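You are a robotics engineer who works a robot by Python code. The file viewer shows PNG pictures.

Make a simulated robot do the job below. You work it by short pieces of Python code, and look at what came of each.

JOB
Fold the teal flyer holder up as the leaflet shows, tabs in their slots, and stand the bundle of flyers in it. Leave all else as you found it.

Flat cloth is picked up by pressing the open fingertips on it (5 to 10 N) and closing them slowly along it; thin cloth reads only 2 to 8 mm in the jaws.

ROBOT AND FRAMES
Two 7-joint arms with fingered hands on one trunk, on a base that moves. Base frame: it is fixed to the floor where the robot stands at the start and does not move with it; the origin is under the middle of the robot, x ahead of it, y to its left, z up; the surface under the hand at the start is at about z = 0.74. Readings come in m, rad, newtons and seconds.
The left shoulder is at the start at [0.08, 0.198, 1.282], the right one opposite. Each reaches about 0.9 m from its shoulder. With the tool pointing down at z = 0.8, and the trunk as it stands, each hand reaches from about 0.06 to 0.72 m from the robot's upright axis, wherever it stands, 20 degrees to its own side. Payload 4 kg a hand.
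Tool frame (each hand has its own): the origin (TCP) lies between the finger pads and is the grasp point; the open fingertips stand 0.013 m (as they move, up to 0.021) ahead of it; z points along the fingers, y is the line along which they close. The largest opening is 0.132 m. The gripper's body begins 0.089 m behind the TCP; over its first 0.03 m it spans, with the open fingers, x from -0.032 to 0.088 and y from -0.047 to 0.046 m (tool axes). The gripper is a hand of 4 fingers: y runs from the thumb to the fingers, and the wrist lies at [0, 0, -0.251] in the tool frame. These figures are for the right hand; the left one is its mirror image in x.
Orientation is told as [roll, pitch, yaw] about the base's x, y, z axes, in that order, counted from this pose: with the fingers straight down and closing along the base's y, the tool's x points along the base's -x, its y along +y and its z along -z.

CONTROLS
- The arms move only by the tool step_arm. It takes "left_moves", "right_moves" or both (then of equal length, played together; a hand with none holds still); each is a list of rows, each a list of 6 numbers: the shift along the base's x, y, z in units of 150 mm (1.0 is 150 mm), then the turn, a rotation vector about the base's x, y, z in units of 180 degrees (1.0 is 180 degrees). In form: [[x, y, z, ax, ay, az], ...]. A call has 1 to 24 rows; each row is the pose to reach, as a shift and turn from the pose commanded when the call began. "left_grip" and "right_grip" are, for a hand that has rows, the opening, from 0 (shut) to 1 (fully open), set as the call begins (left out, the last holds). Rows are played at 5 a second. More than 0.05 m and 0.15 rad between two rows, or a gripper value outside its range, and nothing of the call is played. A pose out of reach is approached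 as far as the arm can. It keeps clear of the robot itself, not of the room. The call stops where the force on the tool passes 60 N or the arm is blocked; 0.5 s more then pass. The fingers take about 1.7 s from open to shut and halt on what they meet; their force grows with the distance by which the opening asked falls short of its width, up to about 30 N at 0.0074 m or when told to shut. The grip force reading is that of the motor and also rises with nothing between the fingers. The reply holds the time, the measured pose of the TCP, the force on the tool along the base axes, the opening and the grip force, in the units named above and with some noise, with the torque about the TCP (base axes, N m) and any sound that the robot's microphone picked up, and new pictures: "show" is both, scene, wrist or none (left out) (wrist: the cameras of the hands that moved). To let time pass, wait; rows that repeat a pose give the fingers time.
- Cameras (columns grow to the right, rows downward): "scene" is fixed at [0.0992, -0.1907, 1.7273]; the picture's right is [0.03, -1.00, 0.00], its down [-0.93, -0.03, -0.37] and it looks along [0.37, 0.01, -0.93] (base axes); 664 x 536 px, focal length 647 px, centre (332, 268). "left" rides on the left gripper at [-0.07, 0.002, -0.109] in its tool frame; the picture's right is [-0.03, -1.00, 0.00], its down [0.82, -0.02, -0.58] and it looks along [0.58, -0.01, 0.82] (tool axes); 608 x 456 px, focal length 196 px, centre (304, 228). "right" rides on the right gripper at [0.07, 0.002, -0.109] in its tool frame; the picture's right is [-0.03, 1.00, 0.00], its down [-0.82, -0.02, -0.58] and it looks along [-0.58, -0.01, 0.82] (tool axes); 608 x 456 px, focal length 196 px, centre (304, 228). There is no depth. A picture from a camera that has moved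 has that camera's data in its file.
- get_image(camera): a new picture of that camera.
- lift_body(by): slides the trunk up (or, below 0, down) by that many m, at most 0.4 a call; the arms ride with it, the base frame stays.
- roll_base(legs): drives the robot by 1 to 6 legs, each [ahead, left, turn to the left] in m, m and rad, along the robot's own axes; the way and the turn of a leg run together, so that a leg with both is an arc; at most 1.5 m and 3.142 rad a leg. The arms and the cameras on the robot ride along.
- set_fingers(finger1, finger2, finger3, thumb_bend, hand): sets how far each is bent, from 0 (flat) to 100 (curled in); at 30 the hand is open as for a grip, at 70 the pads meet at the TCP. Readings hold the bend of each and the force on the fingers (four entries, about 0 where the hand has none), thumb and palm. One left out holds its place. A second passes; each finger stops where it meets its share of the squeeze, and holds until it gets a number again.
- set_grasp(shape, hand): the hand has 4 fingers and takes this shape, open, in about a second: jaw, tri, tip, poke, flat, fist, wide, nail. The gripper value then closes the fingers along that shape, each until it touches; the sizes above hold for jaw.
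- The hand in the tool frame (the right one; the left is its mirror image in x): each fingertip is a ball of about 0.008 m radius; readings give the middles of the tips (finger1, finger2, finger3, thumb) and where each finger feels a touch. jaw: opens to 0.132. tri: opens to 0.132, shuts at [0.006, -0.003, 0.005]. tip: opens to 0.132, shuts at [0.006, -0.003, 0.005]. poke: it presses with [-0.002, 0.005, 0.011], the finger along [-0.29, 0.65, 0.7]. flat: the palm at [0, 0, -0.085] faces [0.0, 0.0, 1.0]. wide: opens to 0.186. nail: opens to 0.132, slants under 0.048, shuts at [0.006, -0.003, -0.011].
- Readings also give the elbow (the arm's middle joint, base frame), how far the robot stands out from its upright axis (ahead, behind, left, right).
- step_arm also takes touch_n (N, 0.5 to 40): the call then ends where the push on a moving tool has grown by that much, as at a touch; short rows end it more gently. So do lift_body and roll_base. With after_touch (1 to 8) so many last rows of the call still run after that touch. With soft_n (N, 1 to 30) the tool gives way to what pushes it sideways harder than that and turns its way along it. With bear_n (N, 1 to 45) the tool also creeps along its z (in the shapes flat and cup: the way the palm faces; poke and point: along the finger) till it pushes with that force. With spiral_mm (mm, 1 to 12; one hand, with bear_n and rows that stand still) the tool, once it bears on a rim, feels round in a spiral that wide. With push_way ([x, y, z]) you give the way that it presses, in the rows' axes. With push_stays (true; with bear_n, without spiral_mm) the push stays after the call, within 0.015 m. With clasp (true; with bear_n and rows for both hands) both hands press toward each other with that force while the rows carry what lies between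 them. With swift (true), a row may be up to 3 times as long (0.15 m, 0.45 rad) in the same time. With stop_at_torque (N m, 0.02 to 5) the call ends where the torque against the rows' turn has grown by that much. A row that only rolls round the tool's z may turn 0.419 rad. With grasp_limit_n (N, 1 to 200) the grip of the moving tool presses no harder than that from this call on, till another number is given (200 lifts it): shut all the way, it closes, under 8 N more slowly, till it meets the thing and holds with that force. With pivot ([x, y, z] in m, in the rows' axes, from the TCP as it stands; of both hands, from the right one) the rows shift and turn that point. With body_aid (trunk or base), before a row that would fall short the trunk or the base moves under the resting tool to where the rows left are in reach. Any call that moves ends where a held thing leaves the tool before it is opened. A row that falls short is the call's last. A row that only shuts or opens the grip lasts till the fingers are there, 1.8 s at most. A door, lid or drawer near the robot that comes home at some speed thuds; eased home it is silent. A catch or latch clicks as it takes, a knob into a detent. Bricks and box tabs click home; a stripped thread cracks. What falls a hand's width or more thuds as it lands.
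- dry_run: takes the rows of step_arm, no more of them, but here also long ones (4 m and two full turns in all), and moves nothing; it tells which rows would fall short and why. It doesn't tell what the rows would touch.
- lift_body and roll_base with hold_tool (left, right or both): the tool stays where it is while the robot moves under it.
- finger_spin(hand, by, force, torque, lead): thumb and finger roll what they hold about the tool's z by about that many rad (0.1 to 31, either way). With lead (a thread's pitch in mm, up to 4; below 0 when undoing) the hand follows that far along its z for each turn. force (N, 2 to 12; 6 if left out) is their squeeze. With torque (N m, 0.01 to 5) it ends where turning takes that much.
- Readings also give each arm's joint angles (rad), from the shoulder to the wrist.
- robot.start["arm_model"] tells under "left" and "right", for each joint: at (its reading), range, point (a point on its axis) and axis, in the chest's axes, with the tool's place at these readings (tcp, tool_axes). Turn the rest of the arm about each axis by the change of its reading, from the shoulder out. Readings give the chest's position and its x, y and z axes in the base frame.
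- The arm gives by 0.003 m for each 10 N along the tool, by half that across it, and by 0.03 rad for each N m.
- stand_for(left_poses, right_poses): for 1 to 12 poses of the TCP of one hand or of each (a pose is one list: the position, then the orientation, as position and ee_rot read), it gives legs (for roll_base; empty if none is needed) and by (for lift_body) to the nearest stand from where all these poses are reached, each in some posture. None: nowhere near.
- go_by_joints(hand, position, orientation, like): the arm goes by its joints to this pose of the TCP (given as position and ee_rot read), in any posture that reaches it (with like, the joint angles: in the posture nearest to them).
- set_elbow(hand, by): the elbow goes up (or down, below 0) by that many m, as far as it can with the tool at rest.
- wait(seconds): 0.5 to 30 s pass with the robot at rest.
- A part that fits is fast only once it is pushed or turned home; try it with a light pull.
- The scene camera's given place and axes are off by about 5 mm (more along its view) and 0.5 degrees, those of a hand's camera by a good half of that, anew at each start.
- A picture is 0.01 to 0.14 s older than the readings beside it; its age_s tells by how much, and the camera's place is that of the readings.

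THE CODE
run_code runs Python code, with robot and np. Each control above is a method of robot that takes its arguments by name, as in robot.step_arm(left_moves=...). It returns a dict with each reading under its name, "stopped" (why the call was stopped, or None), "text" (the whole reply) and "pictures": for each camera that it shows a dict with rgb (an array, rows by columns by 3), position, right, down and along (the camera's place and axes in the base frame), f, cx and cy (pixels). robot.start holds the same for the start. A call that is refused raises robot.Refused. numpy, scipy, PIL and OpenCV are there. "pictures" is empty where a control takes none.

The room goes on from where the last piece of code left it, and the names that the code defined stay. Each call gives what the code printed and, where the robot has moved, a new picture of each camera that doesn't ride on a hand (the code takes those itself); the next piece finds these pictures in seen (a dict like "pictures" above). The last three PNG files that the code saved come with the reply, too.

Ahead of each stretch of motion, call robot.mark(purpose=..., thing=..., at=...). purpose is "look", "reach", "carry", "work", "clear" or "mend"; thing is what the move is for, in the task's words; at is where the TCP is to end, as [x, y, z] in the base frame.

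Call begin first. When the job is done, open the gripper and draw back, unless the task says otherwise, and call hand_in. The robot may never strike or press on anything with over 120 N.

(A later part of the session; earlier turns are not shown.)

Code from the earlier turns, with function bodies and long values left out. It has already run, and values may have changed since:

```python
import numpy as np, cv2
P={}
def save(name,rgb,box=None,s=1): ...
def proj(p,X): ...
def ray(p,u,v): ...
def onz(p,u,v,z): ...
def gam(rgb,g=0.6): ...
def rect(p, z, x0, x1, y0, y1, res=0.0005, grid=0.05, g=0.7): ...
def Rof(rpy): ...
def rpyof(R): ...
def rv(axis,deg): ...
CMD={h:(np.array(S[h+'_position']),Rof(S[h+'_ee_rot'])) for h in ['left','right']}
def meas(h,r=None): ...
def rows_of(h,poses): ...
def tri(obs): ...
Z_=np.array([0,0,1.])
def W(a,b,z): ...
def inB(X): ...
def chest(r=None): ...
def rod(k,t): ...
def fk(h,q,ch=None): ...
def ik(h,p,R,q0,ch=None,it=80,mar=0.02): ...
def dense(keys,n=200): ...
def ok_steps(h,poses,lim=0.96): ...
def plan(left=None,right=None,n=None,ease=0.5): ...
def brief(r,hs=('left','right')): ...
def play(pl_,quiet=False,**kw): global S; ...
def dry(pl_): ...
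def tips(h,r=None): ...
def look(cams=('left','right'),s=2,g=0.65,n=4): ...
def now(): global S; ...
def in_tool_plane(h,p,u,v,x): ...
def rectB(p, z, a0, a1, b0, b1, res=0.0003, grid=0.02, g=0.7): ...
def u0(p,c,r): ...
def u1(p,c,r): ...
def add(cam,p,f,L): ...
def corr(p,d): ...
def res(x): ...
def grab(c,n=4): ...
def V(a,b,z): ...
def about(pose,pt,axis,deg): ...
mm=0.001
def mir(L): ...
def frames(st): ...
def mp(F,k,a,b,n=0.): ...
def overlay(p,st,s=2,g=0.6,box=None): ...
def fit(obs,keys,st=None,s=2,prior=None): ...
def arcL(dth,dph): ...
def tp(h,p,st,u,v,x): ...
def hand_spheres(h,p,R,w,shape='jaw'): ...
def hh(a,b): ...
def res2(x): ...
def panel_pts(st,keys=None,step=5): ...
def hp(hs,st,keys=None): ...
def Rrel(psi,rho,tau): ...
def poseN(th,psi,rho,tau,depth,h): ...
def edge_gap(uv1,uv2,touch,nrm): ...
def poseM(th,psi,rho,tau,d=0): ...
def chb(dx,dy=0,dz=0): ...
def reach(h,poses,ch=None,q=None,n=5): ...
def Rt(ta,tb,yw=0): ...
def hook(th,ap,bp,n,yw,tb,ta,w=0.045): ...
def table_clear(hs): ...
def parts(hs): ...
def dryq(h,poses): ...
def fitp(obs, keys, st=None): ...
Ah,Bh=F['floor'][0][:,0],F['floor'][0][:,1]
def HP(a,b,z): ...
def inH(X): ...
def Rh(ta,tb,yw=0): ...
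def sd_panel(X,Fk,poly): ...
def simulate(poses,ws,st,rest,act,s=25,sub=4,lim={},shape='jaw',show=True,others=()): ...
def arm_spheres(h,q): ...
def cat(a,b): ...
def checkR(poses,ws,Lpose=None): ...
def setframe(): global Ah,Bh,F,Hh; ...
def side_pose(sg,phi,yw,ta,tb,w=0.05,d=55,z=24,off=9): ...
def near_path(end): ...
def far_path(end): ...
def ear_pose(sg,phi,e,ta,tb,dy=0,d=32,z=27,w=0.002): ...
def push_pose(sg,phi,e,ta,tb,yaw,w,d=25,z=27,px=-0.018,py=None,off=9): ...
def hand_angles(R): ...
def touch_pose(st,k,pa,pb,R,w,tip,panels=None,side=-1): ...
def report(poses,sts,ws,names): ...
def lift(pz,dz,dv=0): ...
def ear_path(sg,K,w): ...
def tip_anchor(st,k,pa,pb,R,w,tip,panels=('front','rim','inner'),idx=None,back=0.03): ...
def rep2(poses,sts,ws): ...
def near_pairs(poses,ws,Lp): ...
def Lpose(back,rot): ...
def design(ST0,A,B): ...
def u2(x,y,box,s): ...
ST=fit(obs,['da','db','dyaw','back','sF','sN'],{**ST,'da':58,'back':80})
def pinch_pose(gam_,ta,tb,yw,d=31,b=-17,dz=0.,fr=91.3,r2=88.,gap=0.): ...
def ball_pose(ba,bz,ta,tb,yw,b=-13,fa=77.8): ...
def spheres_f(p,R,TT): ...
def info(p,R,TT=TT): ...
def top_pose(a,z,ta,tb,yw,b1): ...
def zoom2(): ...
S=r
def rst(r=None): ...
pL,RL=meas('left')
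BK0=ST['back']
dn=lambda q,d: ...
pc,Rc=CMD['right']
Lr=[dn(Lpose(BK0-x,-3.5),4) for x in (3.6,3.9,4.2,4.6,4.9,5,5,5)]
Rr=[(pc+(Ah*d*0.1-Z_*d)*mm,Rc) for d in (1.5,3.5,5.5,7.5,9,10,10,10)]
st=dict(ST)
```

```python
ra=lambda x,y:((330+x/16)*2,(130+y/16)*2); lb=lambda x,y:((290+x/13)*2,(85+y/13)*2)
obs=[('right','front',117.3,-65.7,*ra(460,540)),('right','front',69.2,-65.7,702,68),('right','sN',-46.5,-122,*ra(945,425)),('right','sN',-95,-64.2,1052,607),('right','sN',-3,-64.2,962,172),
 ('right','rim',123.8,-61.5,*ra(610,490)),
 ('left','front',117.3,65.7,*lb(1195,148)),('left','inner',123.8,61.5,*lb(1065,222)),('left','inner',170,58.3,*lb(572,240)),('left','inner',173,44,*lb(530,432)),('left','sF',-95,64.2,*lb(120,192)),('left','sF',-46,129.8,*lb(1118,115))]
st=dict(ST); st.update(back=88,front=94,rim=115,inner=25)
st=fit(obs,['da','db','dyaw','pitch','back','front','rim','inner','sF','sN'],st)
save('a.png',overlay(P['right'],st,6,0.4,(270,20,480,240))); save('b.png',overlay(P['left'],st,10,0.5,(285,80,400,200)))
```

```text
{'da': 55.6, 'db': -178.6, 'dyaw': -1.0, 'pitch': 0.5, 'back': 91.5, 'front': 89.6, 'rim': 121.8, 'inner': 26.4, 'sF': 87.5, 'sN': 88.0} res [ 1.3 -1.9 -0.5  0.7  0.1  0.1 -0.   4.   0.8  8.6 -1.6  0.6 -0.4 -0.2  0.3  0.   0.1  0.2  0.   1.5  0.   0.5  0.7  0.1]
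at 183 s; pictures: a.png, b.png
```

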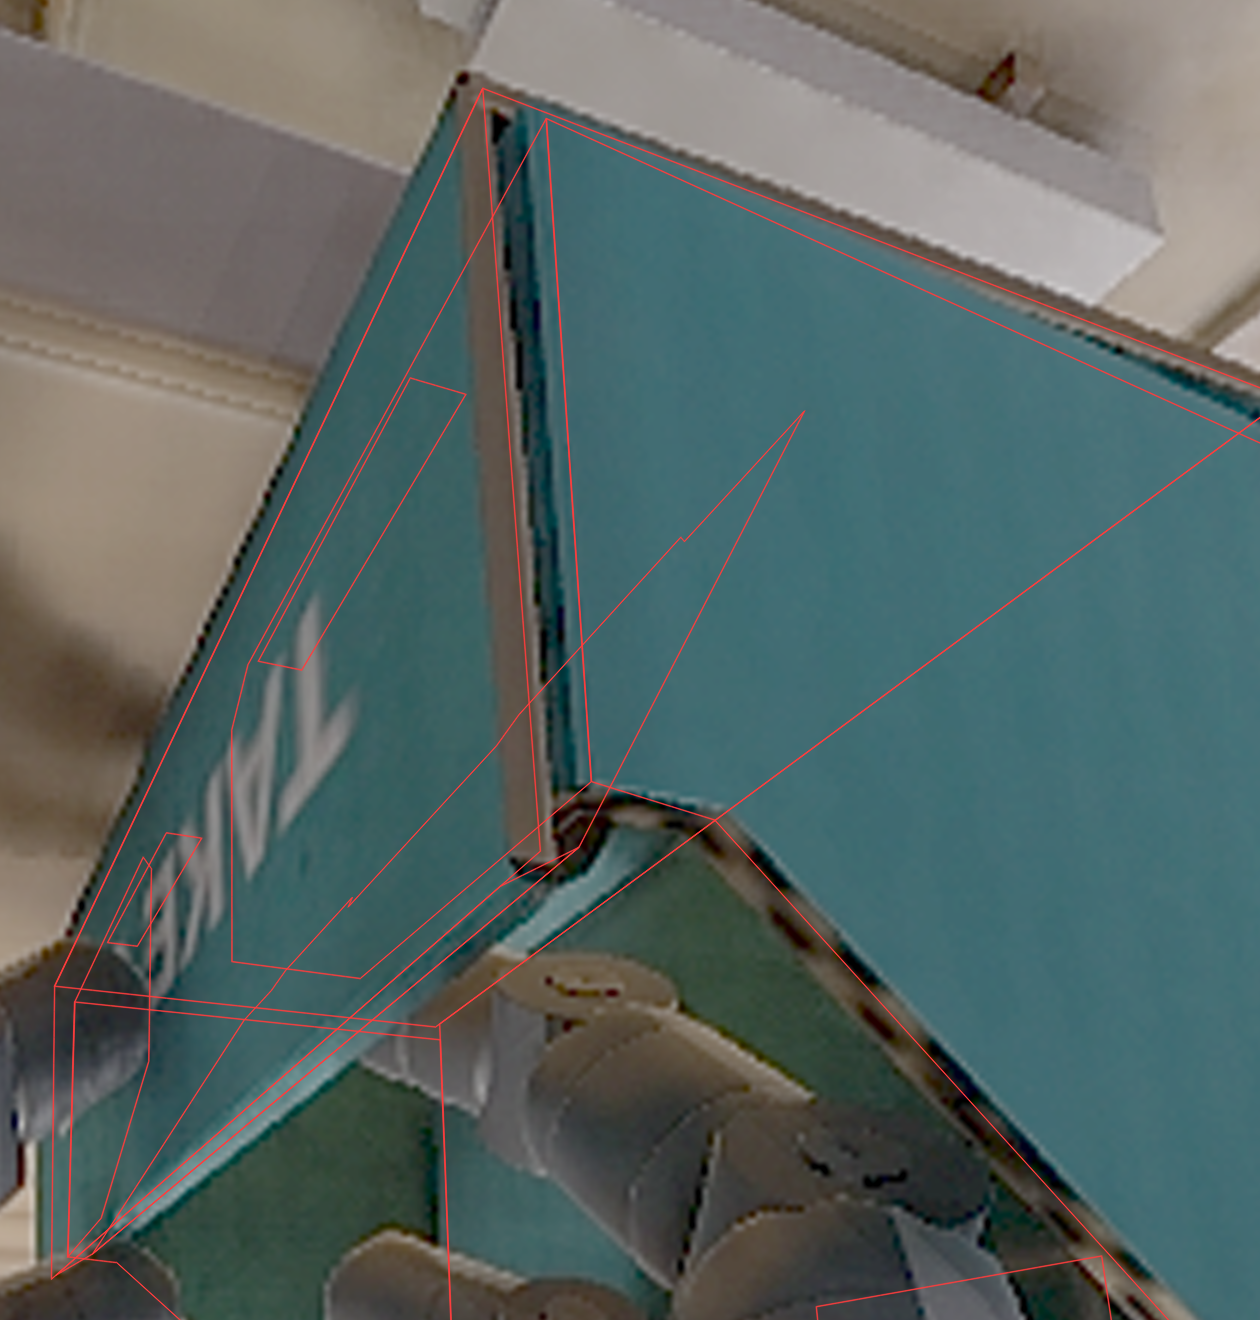

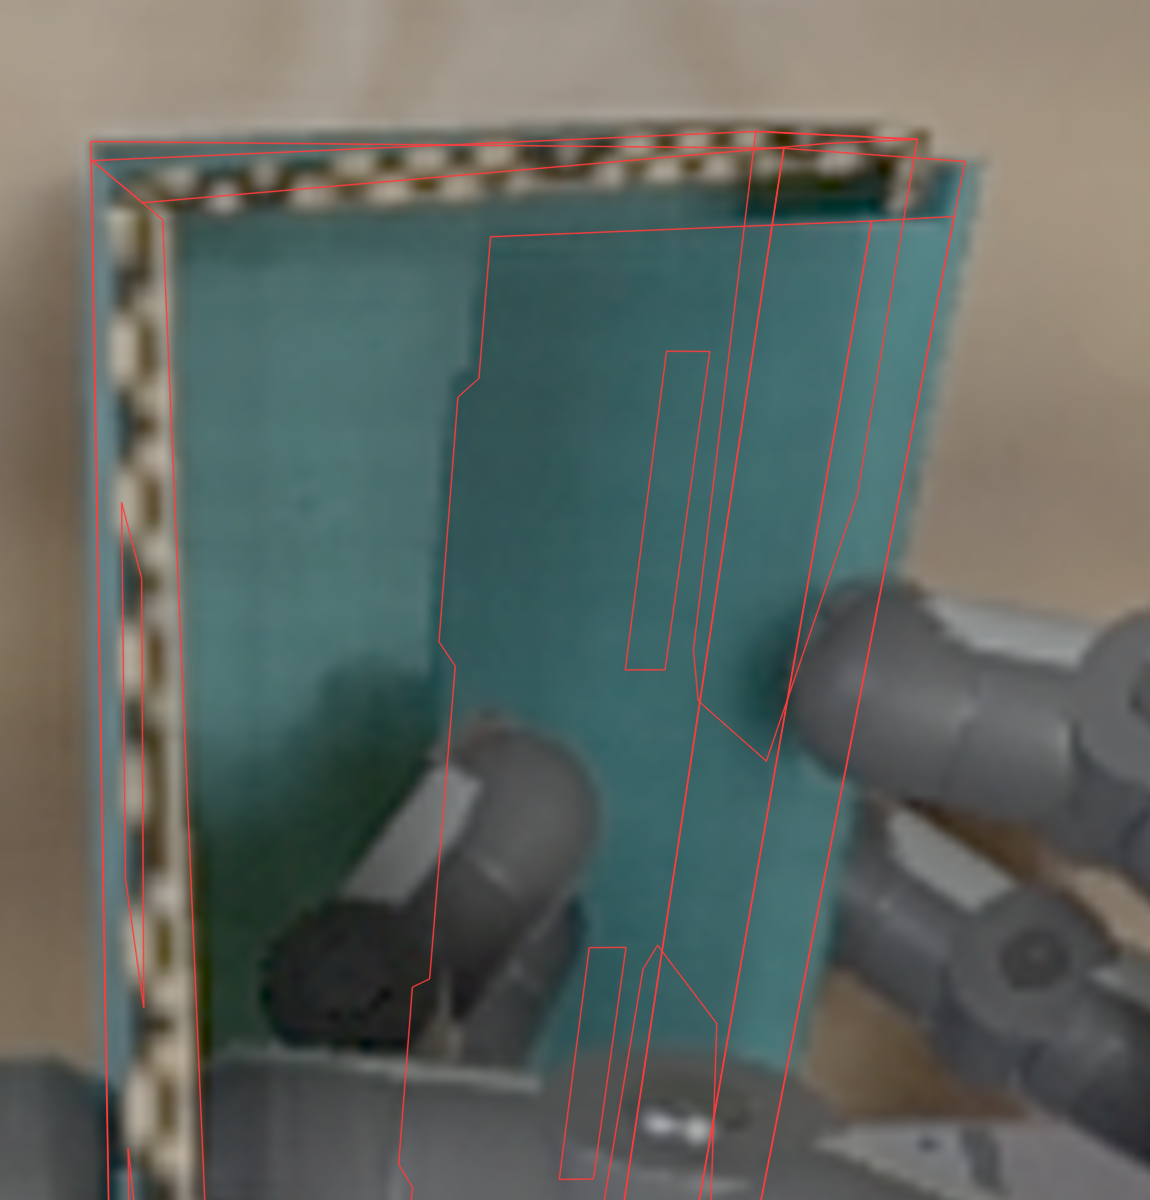

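```python
print('defl R',inH(meas('right')[0])-inH(CMD['right'][0]),'L',inH(meas('left')[0])-inH(CMD['left'][0]), S['right_fingertips'])
pc,Rc=CMD['right']; pl_,Rl=CMD['left']
us=(0.12,0.28,0.45,0.62,0.8,0.93,1,1,1)
Lr=[(pl_+(-Ah*7-Z_*2-Bh*1)*u*mm,Rl) for u in us]
Rr=[(pc+(Ah*11-Z_*4)*u*mm,Rc) for u in us]
play({'left':Lr,'right':Rr},quiet=True); rst(); print(S['right_fingertips']); look(); zoom2()
print('defl R',inH(meas('right')[0])-inH(CMD['right'][0]),'L',inH(meas('left')[0])-inH(CMD['left'][0]))
```

```text
defl R [-3.9  2.1 19.3] L [4.7 0.6 3. ] [[0.0179, 0.0192, 0.0079], [-0.018, 0.0209, 0.0006], [-0.0179, -0.0117, 0.0011], [0.0191, -0.0136, 0.0016]]
R tips [[41.9, -0.3, 27.9], [39.4, 20.7, 57.9], [64.7, 28.0, 59.5], [79.5, 7.7, 30.1]] bend [59.0, 64.0, 73.0, 64.0] ff [10.5, 0.1, 22.3, 0.1, 0.1]
  touch [[46.2, -0.0, 24.1], None, [64.0, 29.6, 51.4], None]
  F(a,b,z) [-15.7   2.9  30.8] ang [19.5 40.5 26.2]
L pinch [ -7.   -0.4 134.9] F [18.8  5.7 20.6] tq [0.17, 0.06, 0.07] None stop None
[[0.0178, 0.0248, 0.0078], [-0.018, 0.0209, 0.0006], [-0.0184, -0.0053, -0.0022], [0.0192, -0.0132, 0.0019]]
defl R [-9.5  5.4 21.3] L [6.4 0.8 4.2]
at 185 s; pictures: scene, left.png, right.png, raw.png
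```

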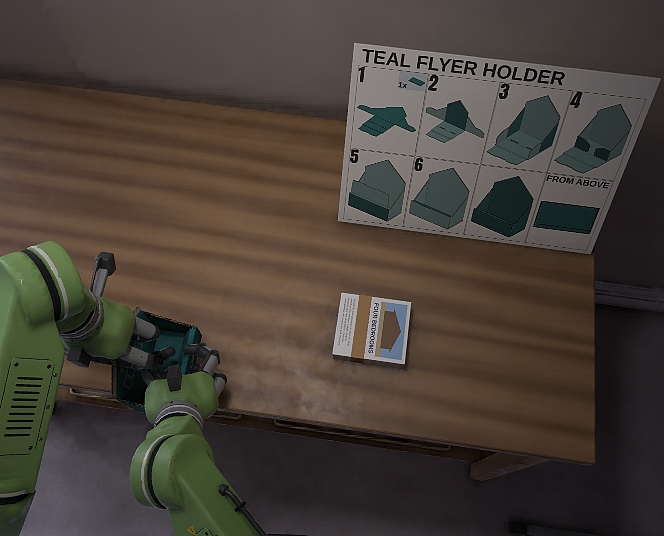

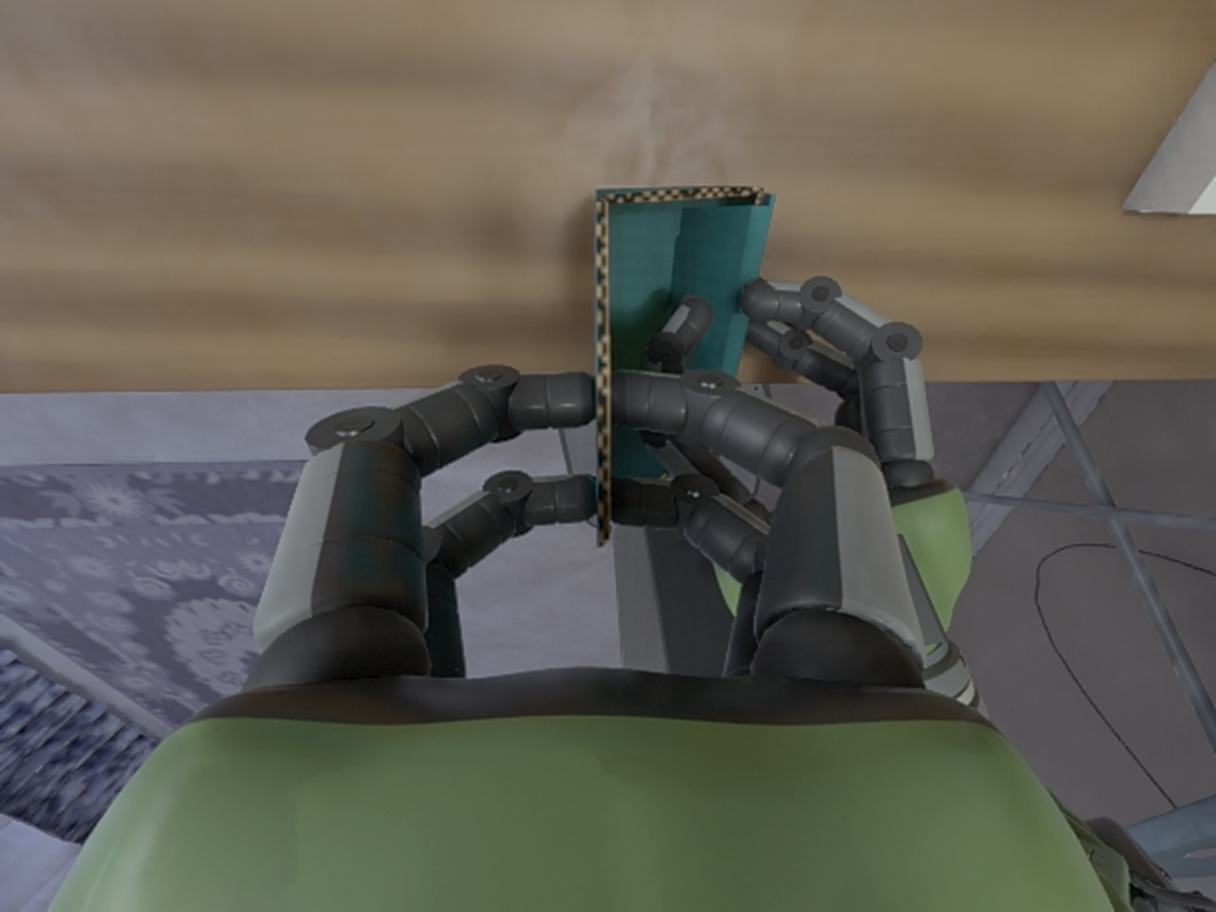

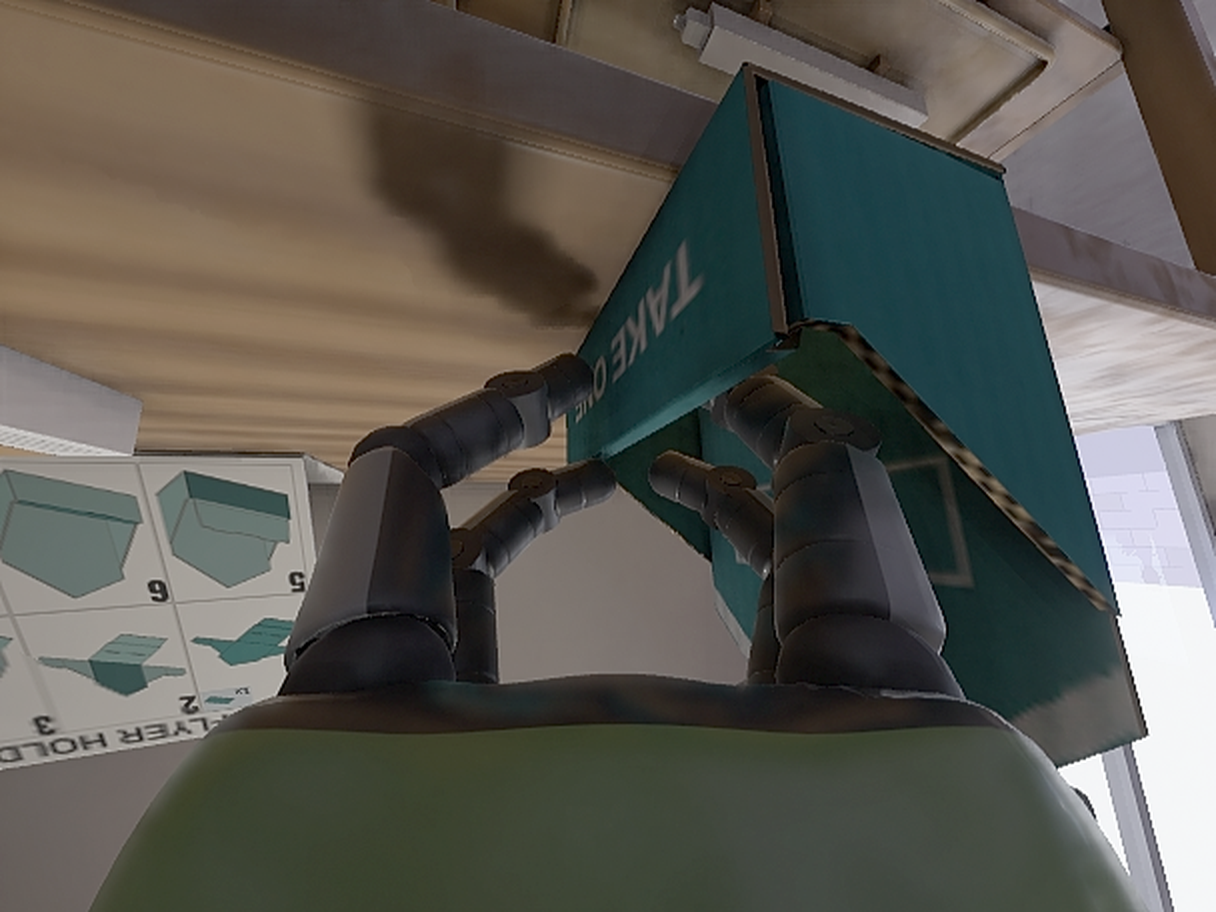

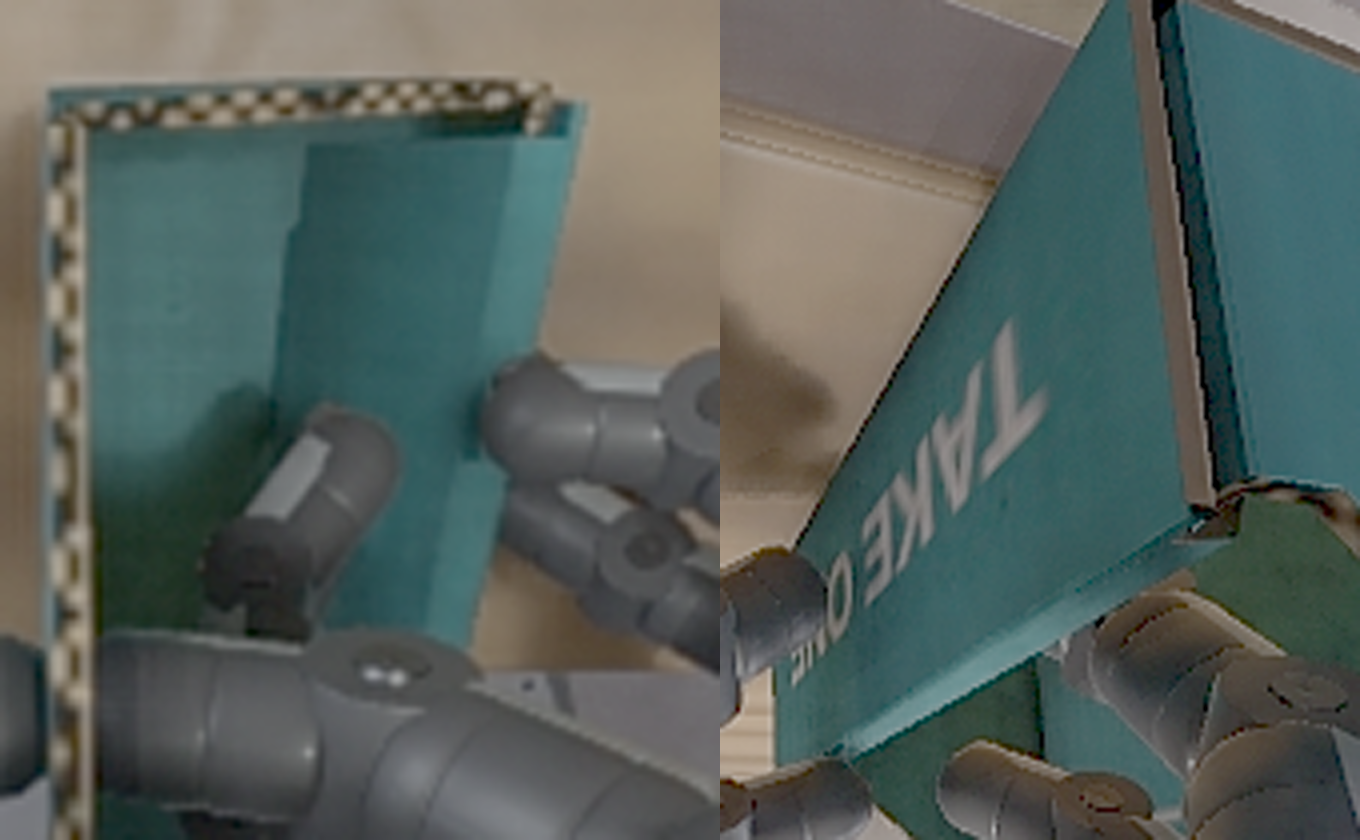

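```python
save('a.png',cv2.resize(gam(P['right']['rgb'],0.35)[140:200,360:440],(1280,960),interpolation=cv2.INTER_CUBIC))
save('b.png',cv2.resize(gam(P['left']['rgb'],0.5)[85:165,290:390],(1300,1040),interpolation=cv2.INTER_CUBIC))
```

```text
at 185 s; pictures: a.png, b.png
```

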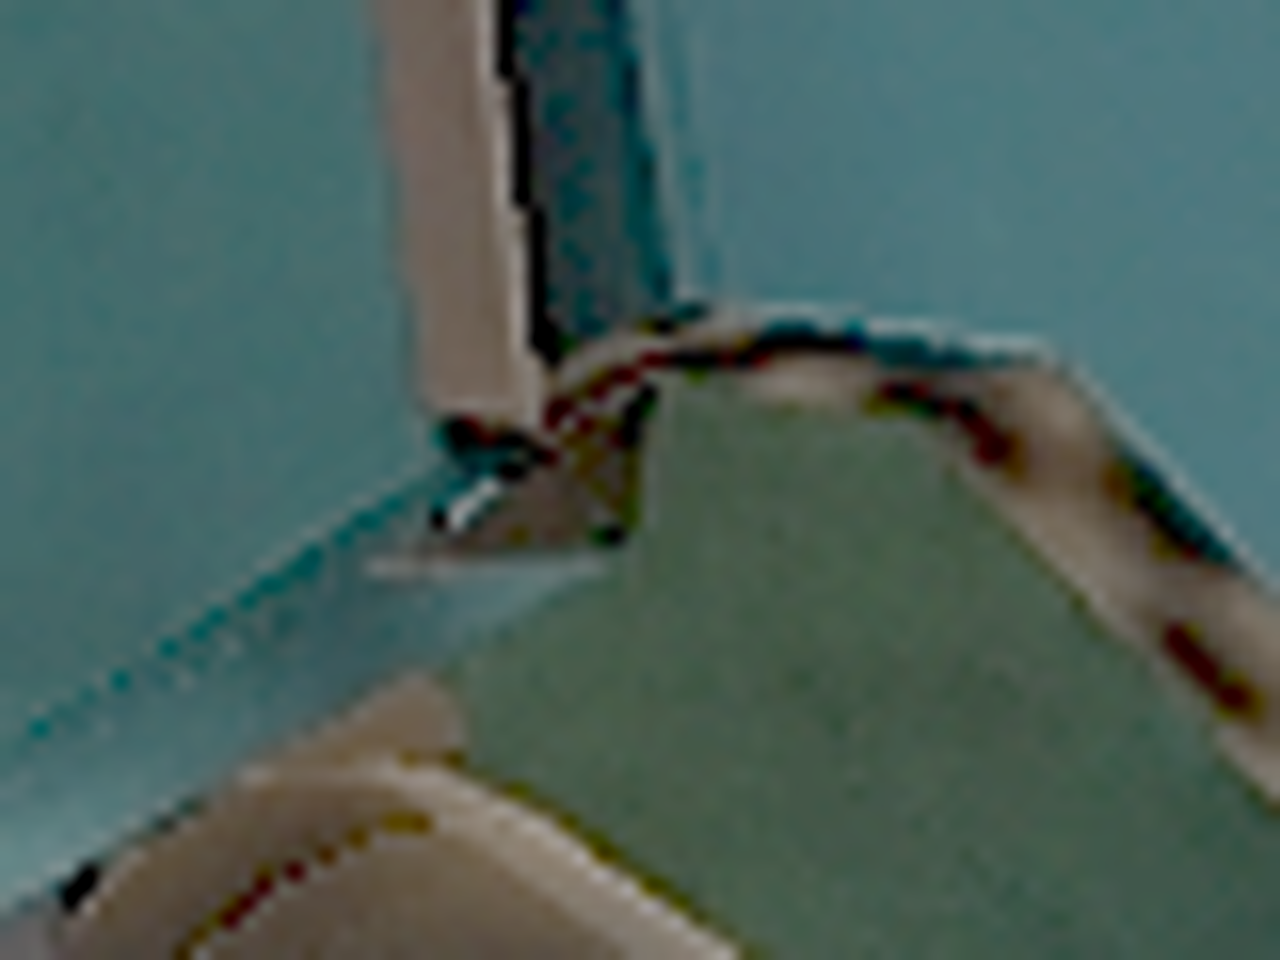

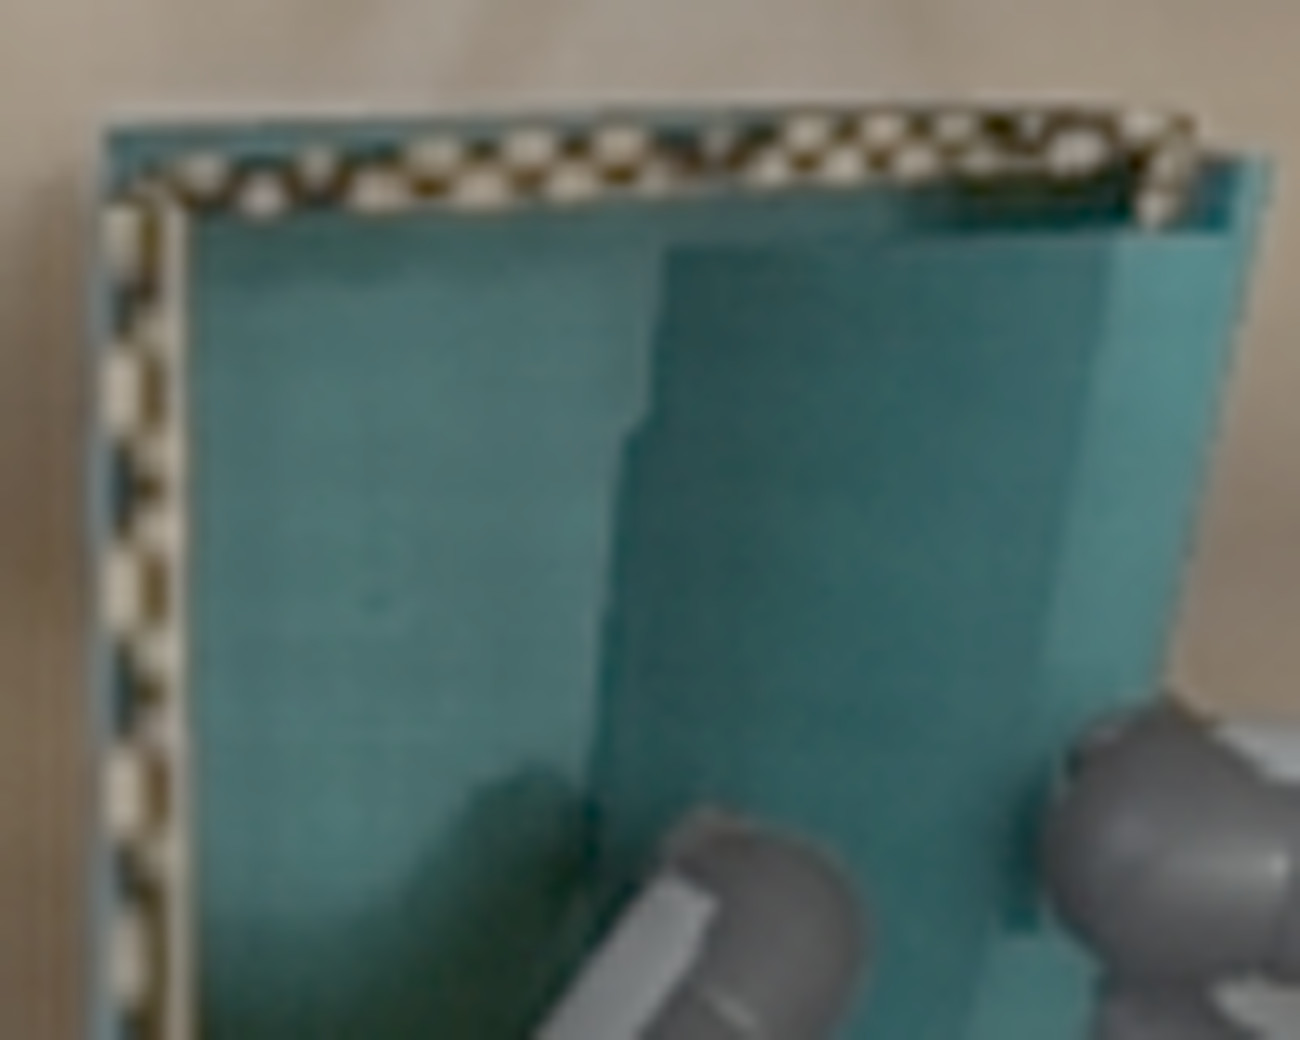

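```python
ra=lambda x,y:((360+x/16)*2,(140+y/16)*2)
obs=[('right','front',117.3,-65.7,*ra(485,430)),('right','front',69.2,-65.7,750,67),('right','sN',-46.5,-122,*ra(1030,385)),('right','sN',-95,-64.2,1112,612),('right','floor',0,-65.7,1003,169),
 ('right','rim',123.8,-61.5,*ra(610,520)),
 ('left','front',117.3,65.7,*lb(1255,160)),('left','inner',123.8,61.5,*lb(1128,236)),('left','inner',170,58.3,*lb(678,243)),('left','inner',173,44,*lb(635,440)),('left','sF',-95,64.2,*lb(150,195)),('left','sF',-46,129.8,*lb(1175,128))]
st=fit(obs,['da','db','dyaw','pitch','back','front','rim','inner','sF','sN'],st)
Fq=frames(st)
for k,a,b in [('front',117.3,0),('inner',123.8,0),('inner',173,0),('inner',170,0),('sF',-46,129.8),('floor',62,0),('floor',0,0)]: print(k,a,inH(mp(Fq,k,a,b,0.)))
save('a.png',overlay(P['right'],st,5,0.4,(270,20,520,240))); save('b.png',overlay(P['left'],st,10,0.5,(285,80,400,200)))
```

```text
{'da': 53.9, 'db': -178.8, 'dyaw': -1.2, 'pitch': 0.3, 'back': 89.9, 'front': 89.9, 'rim': 97.5, 'inner': 57.7, 'sF': 88.3, 'sN': 87.2} res [ 0.8 -0.7 -0.9  0.9  0.1  0.1  1.9  4.4  1.9  1.6 -0.6  0.1 -0.  -1.5  0.3 -1.2  0.  -0.1 -0.   0.7  1.  -0.5  0.7  0.1]
front 117.3 [64.8  0.  48.6]
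inner 123.8 [58.4 -0.  47.8]
inner 173 [37.4 -0.1  3.3]
inner 170 [38.7 -0.1  6. ]
sF -46 [60.7 66.2 46.6]
floor 62 [57.3 -0.   0.5]
floor 0 [-4.7 -0.4  0.9]
at 185 s; pictures: a.png, b.png
```

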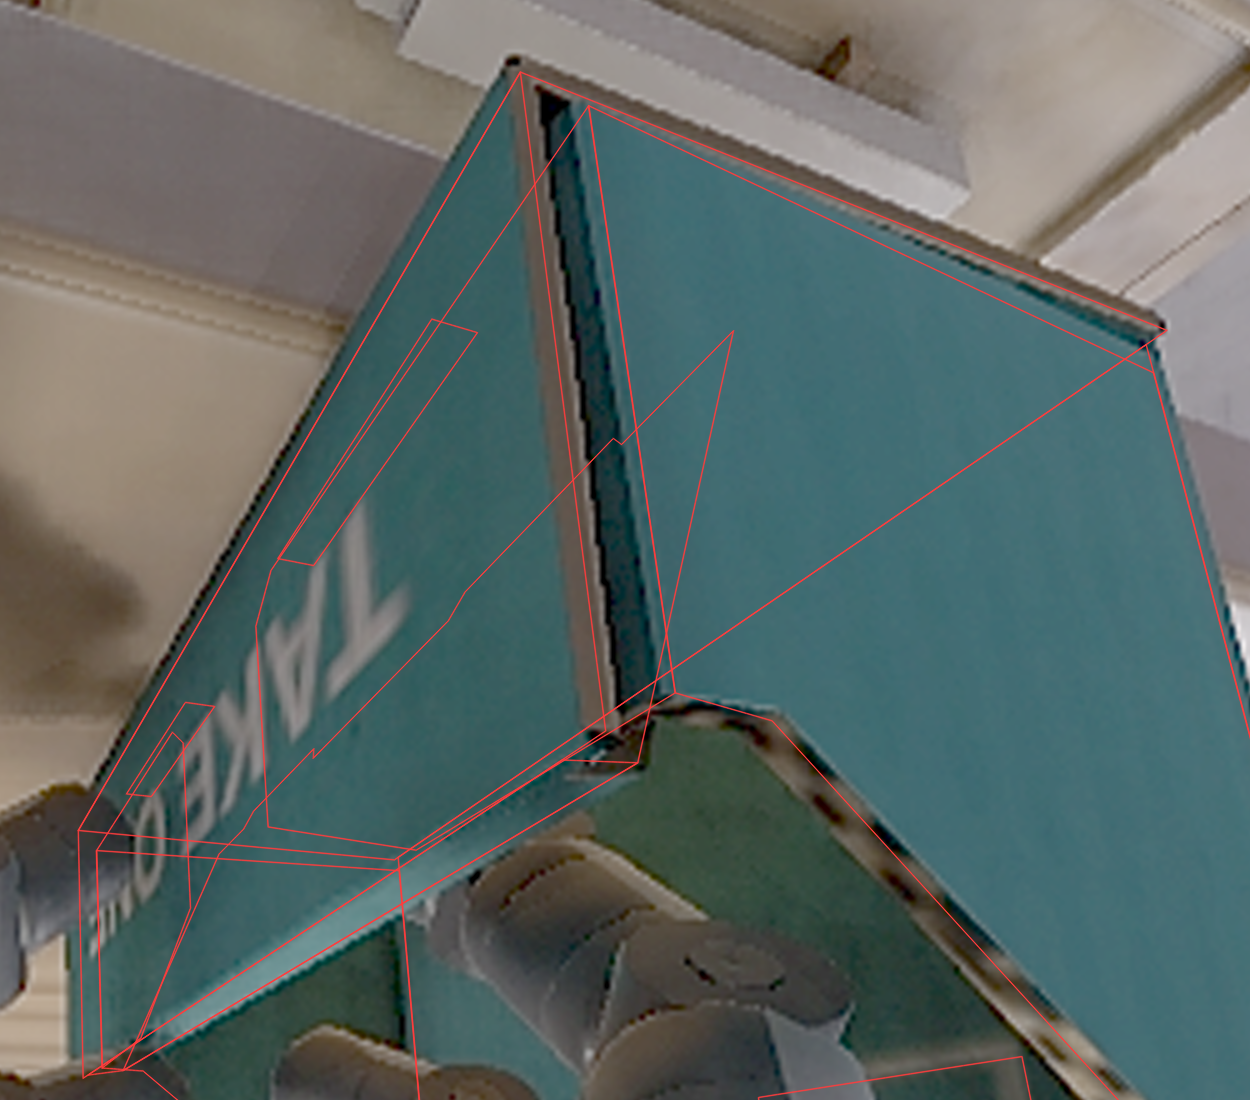

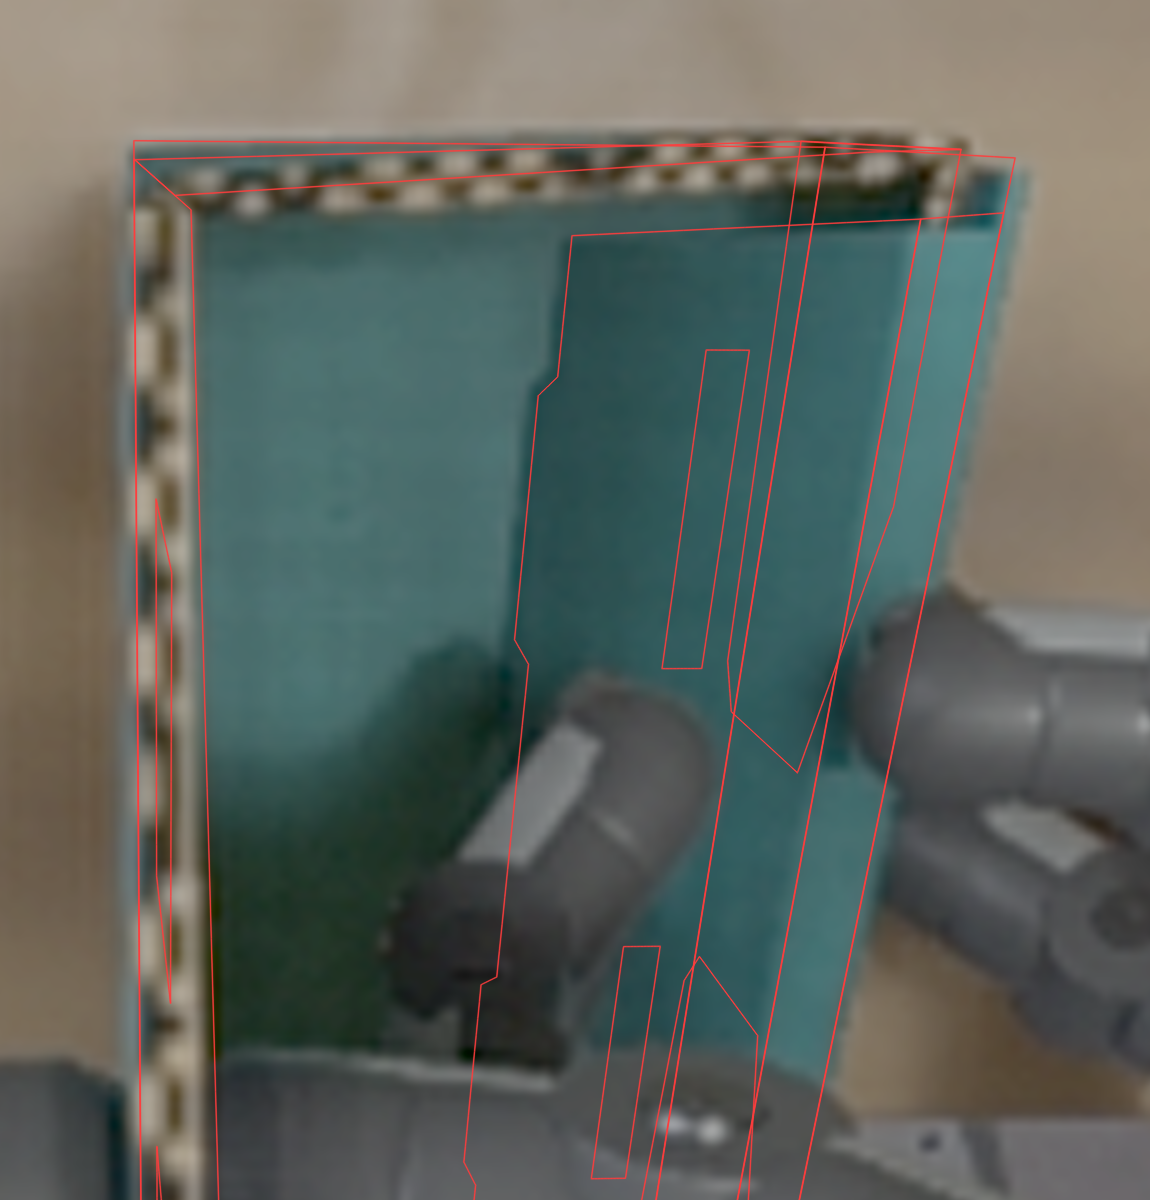

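```python
pc,Rc=CMD['right']; pl_,Rl=CMD['left']
Lr=[(pl_+(-Ah*8-Z_*0.5)*u*mm,Rl) for u in us]
Rr=[(pc+(Ah*3-Z_*5+Bh*1)*u*mm,Rc) for u in us]
play({'left':Lr,'right':Rr},quiet=True); rst(); print(S['right_fingertips']); look(); zoom2()
print('defl R',inH(meas('right')[0])-inH(CMD['right'][0]),'L',inH(meas('left')[0])-inH(CMD['left'][0]))
```

```text
R tips [[41.3, 0.8, 28.6], [40.4, 21.7, 59.4], [64.5, 26.9, 61.5], [80.3, 8.8, 31.2]] bend [58.0, 64.0, 74.0, 64.0] ff [9.1, 0.0, 32.8, 0.0, 0.0]
  touch [[46.4, 0.6, 26.2], None, [60.8, 27.9, 54.2], None]
  F(a,b,z) [-16.8   5.3  37.9] ang [19.9 41.  26.3]
L pinch [-12.2  -0.2 135.7] F [23.3  7.9 19.6] tq [0.07, 0.04, 0.08] None stop None
[[0.018, 0.0261, 0.0085], [-0.018, 0.0209, 0.0006], [-0.0178, -0.0035, -0.0037], [0.0192, -0.0132, 0.0019]]
defl R [-11.6   5.4  27.6] L [9.1 1.  5.5]
at 187 s; pictures: scene, left.png, right.png, raw.png
```

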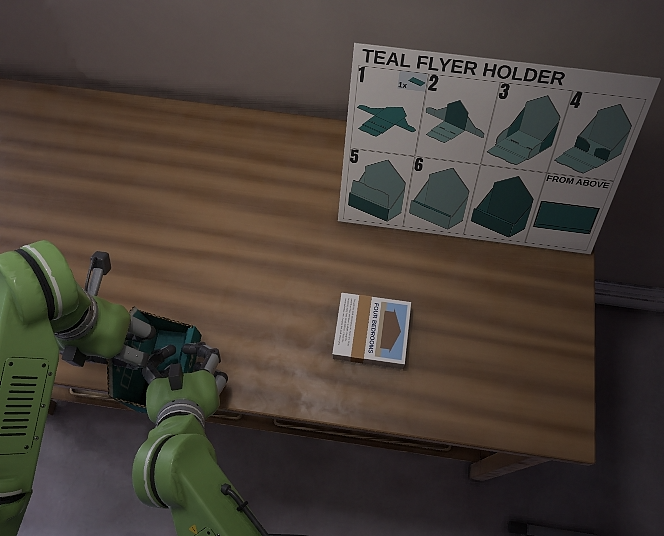

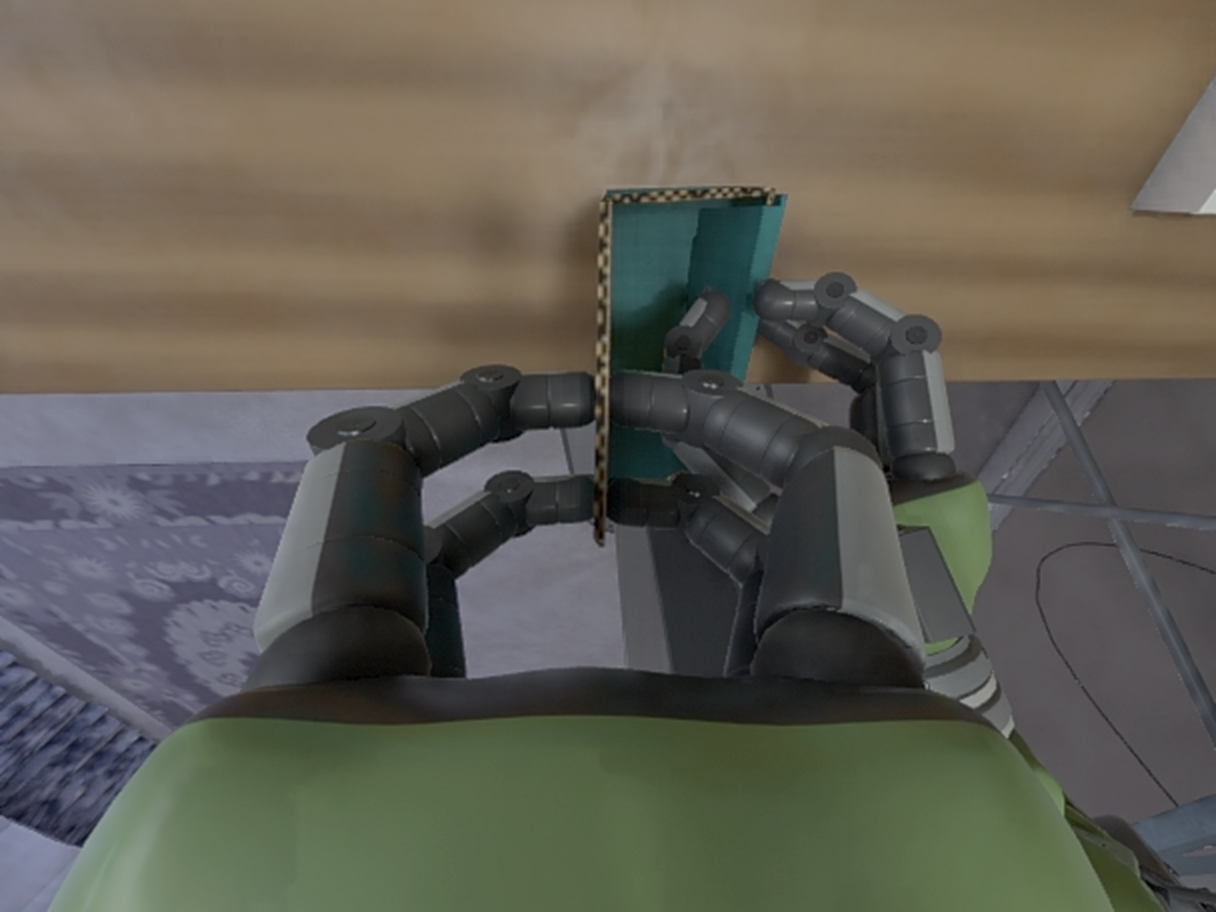

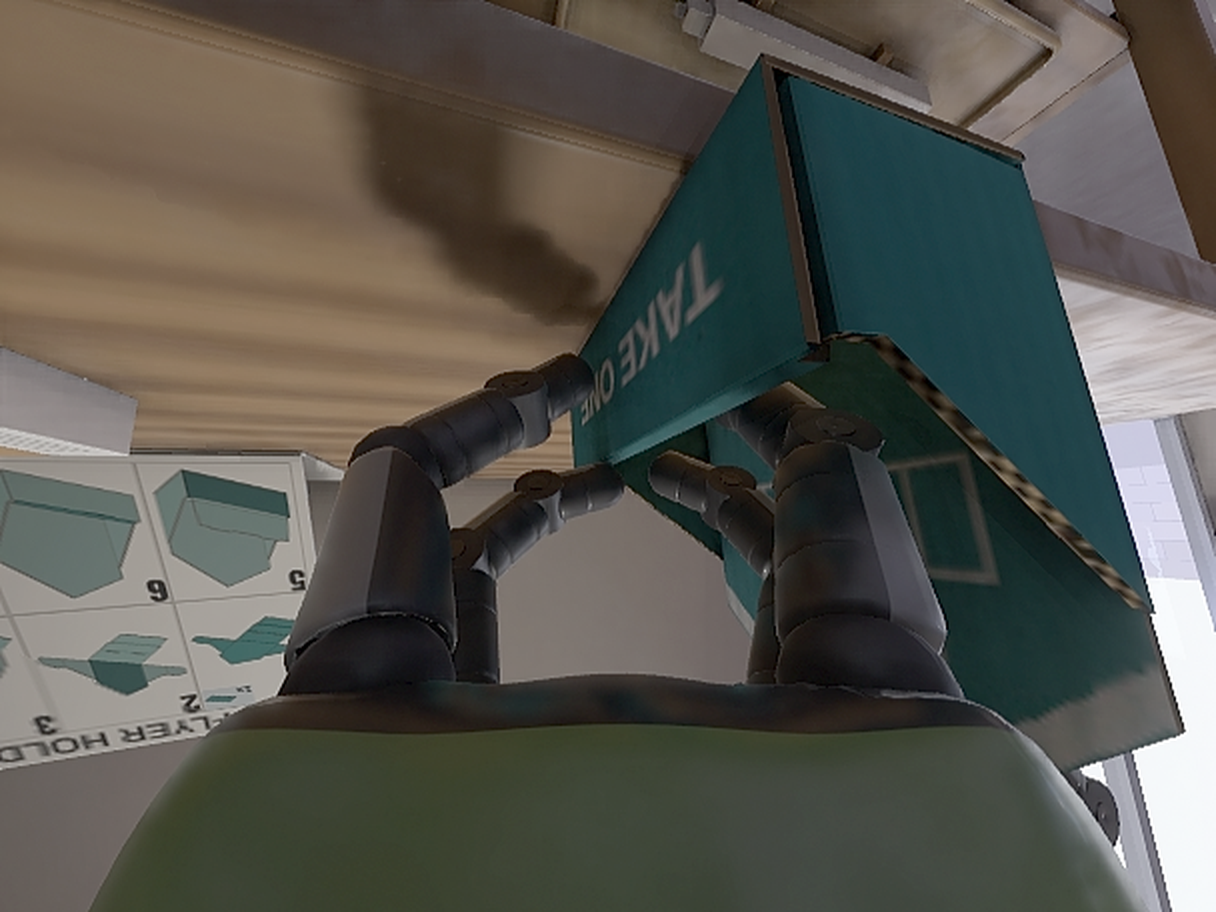

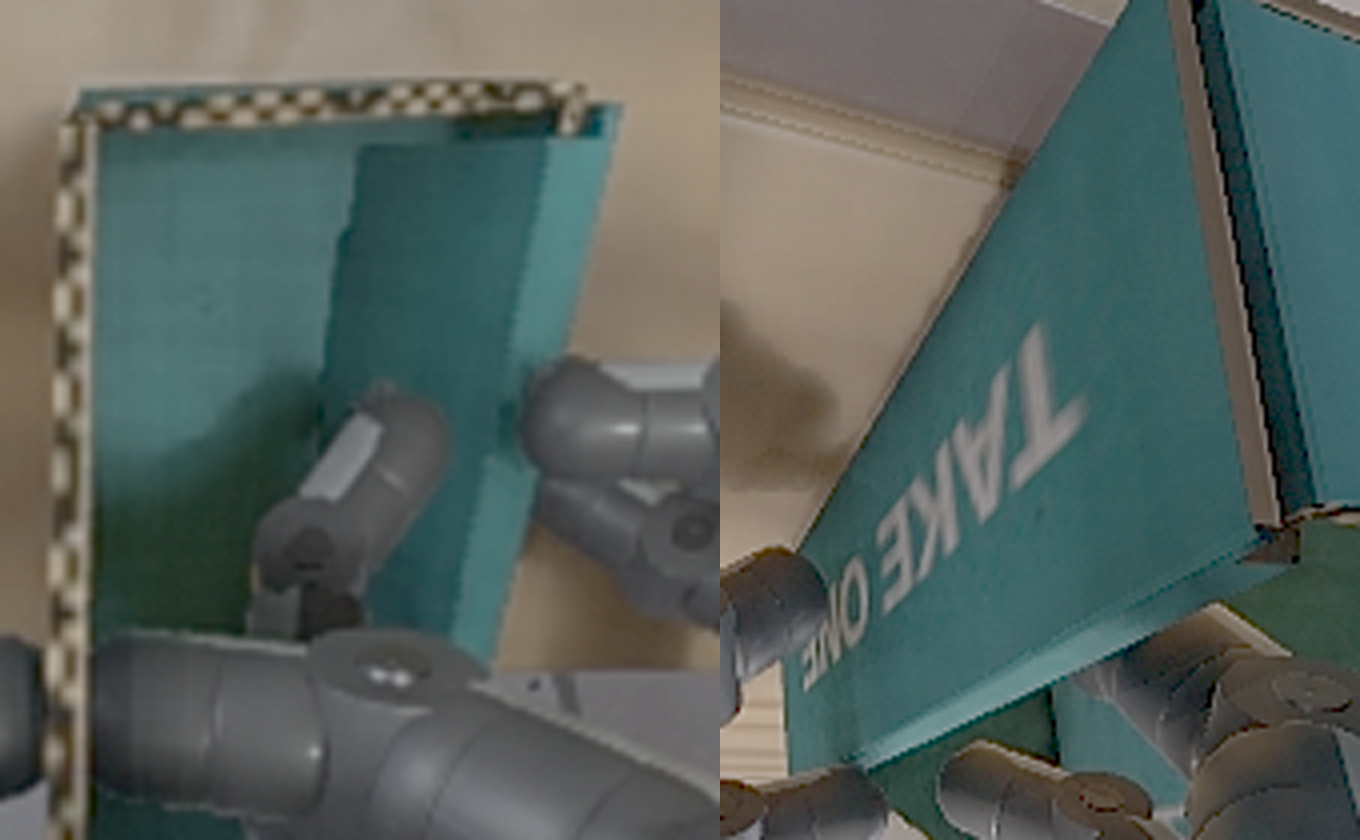

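```python
save('a.png',cv2.resize(gam(P['right']['rgb'],0.35)[145:205,375:455],(1280,960),interpolation=cv2.INTER_CUBIC))
save('b.png',cv2.resize(gam(P['left']['rgb'],0.5)[85:165,298:398],(1300,1040),interpolation=cv2.INTER_CUBIC))
```

```text
at 187 s; pictures: a.png, b.png
```

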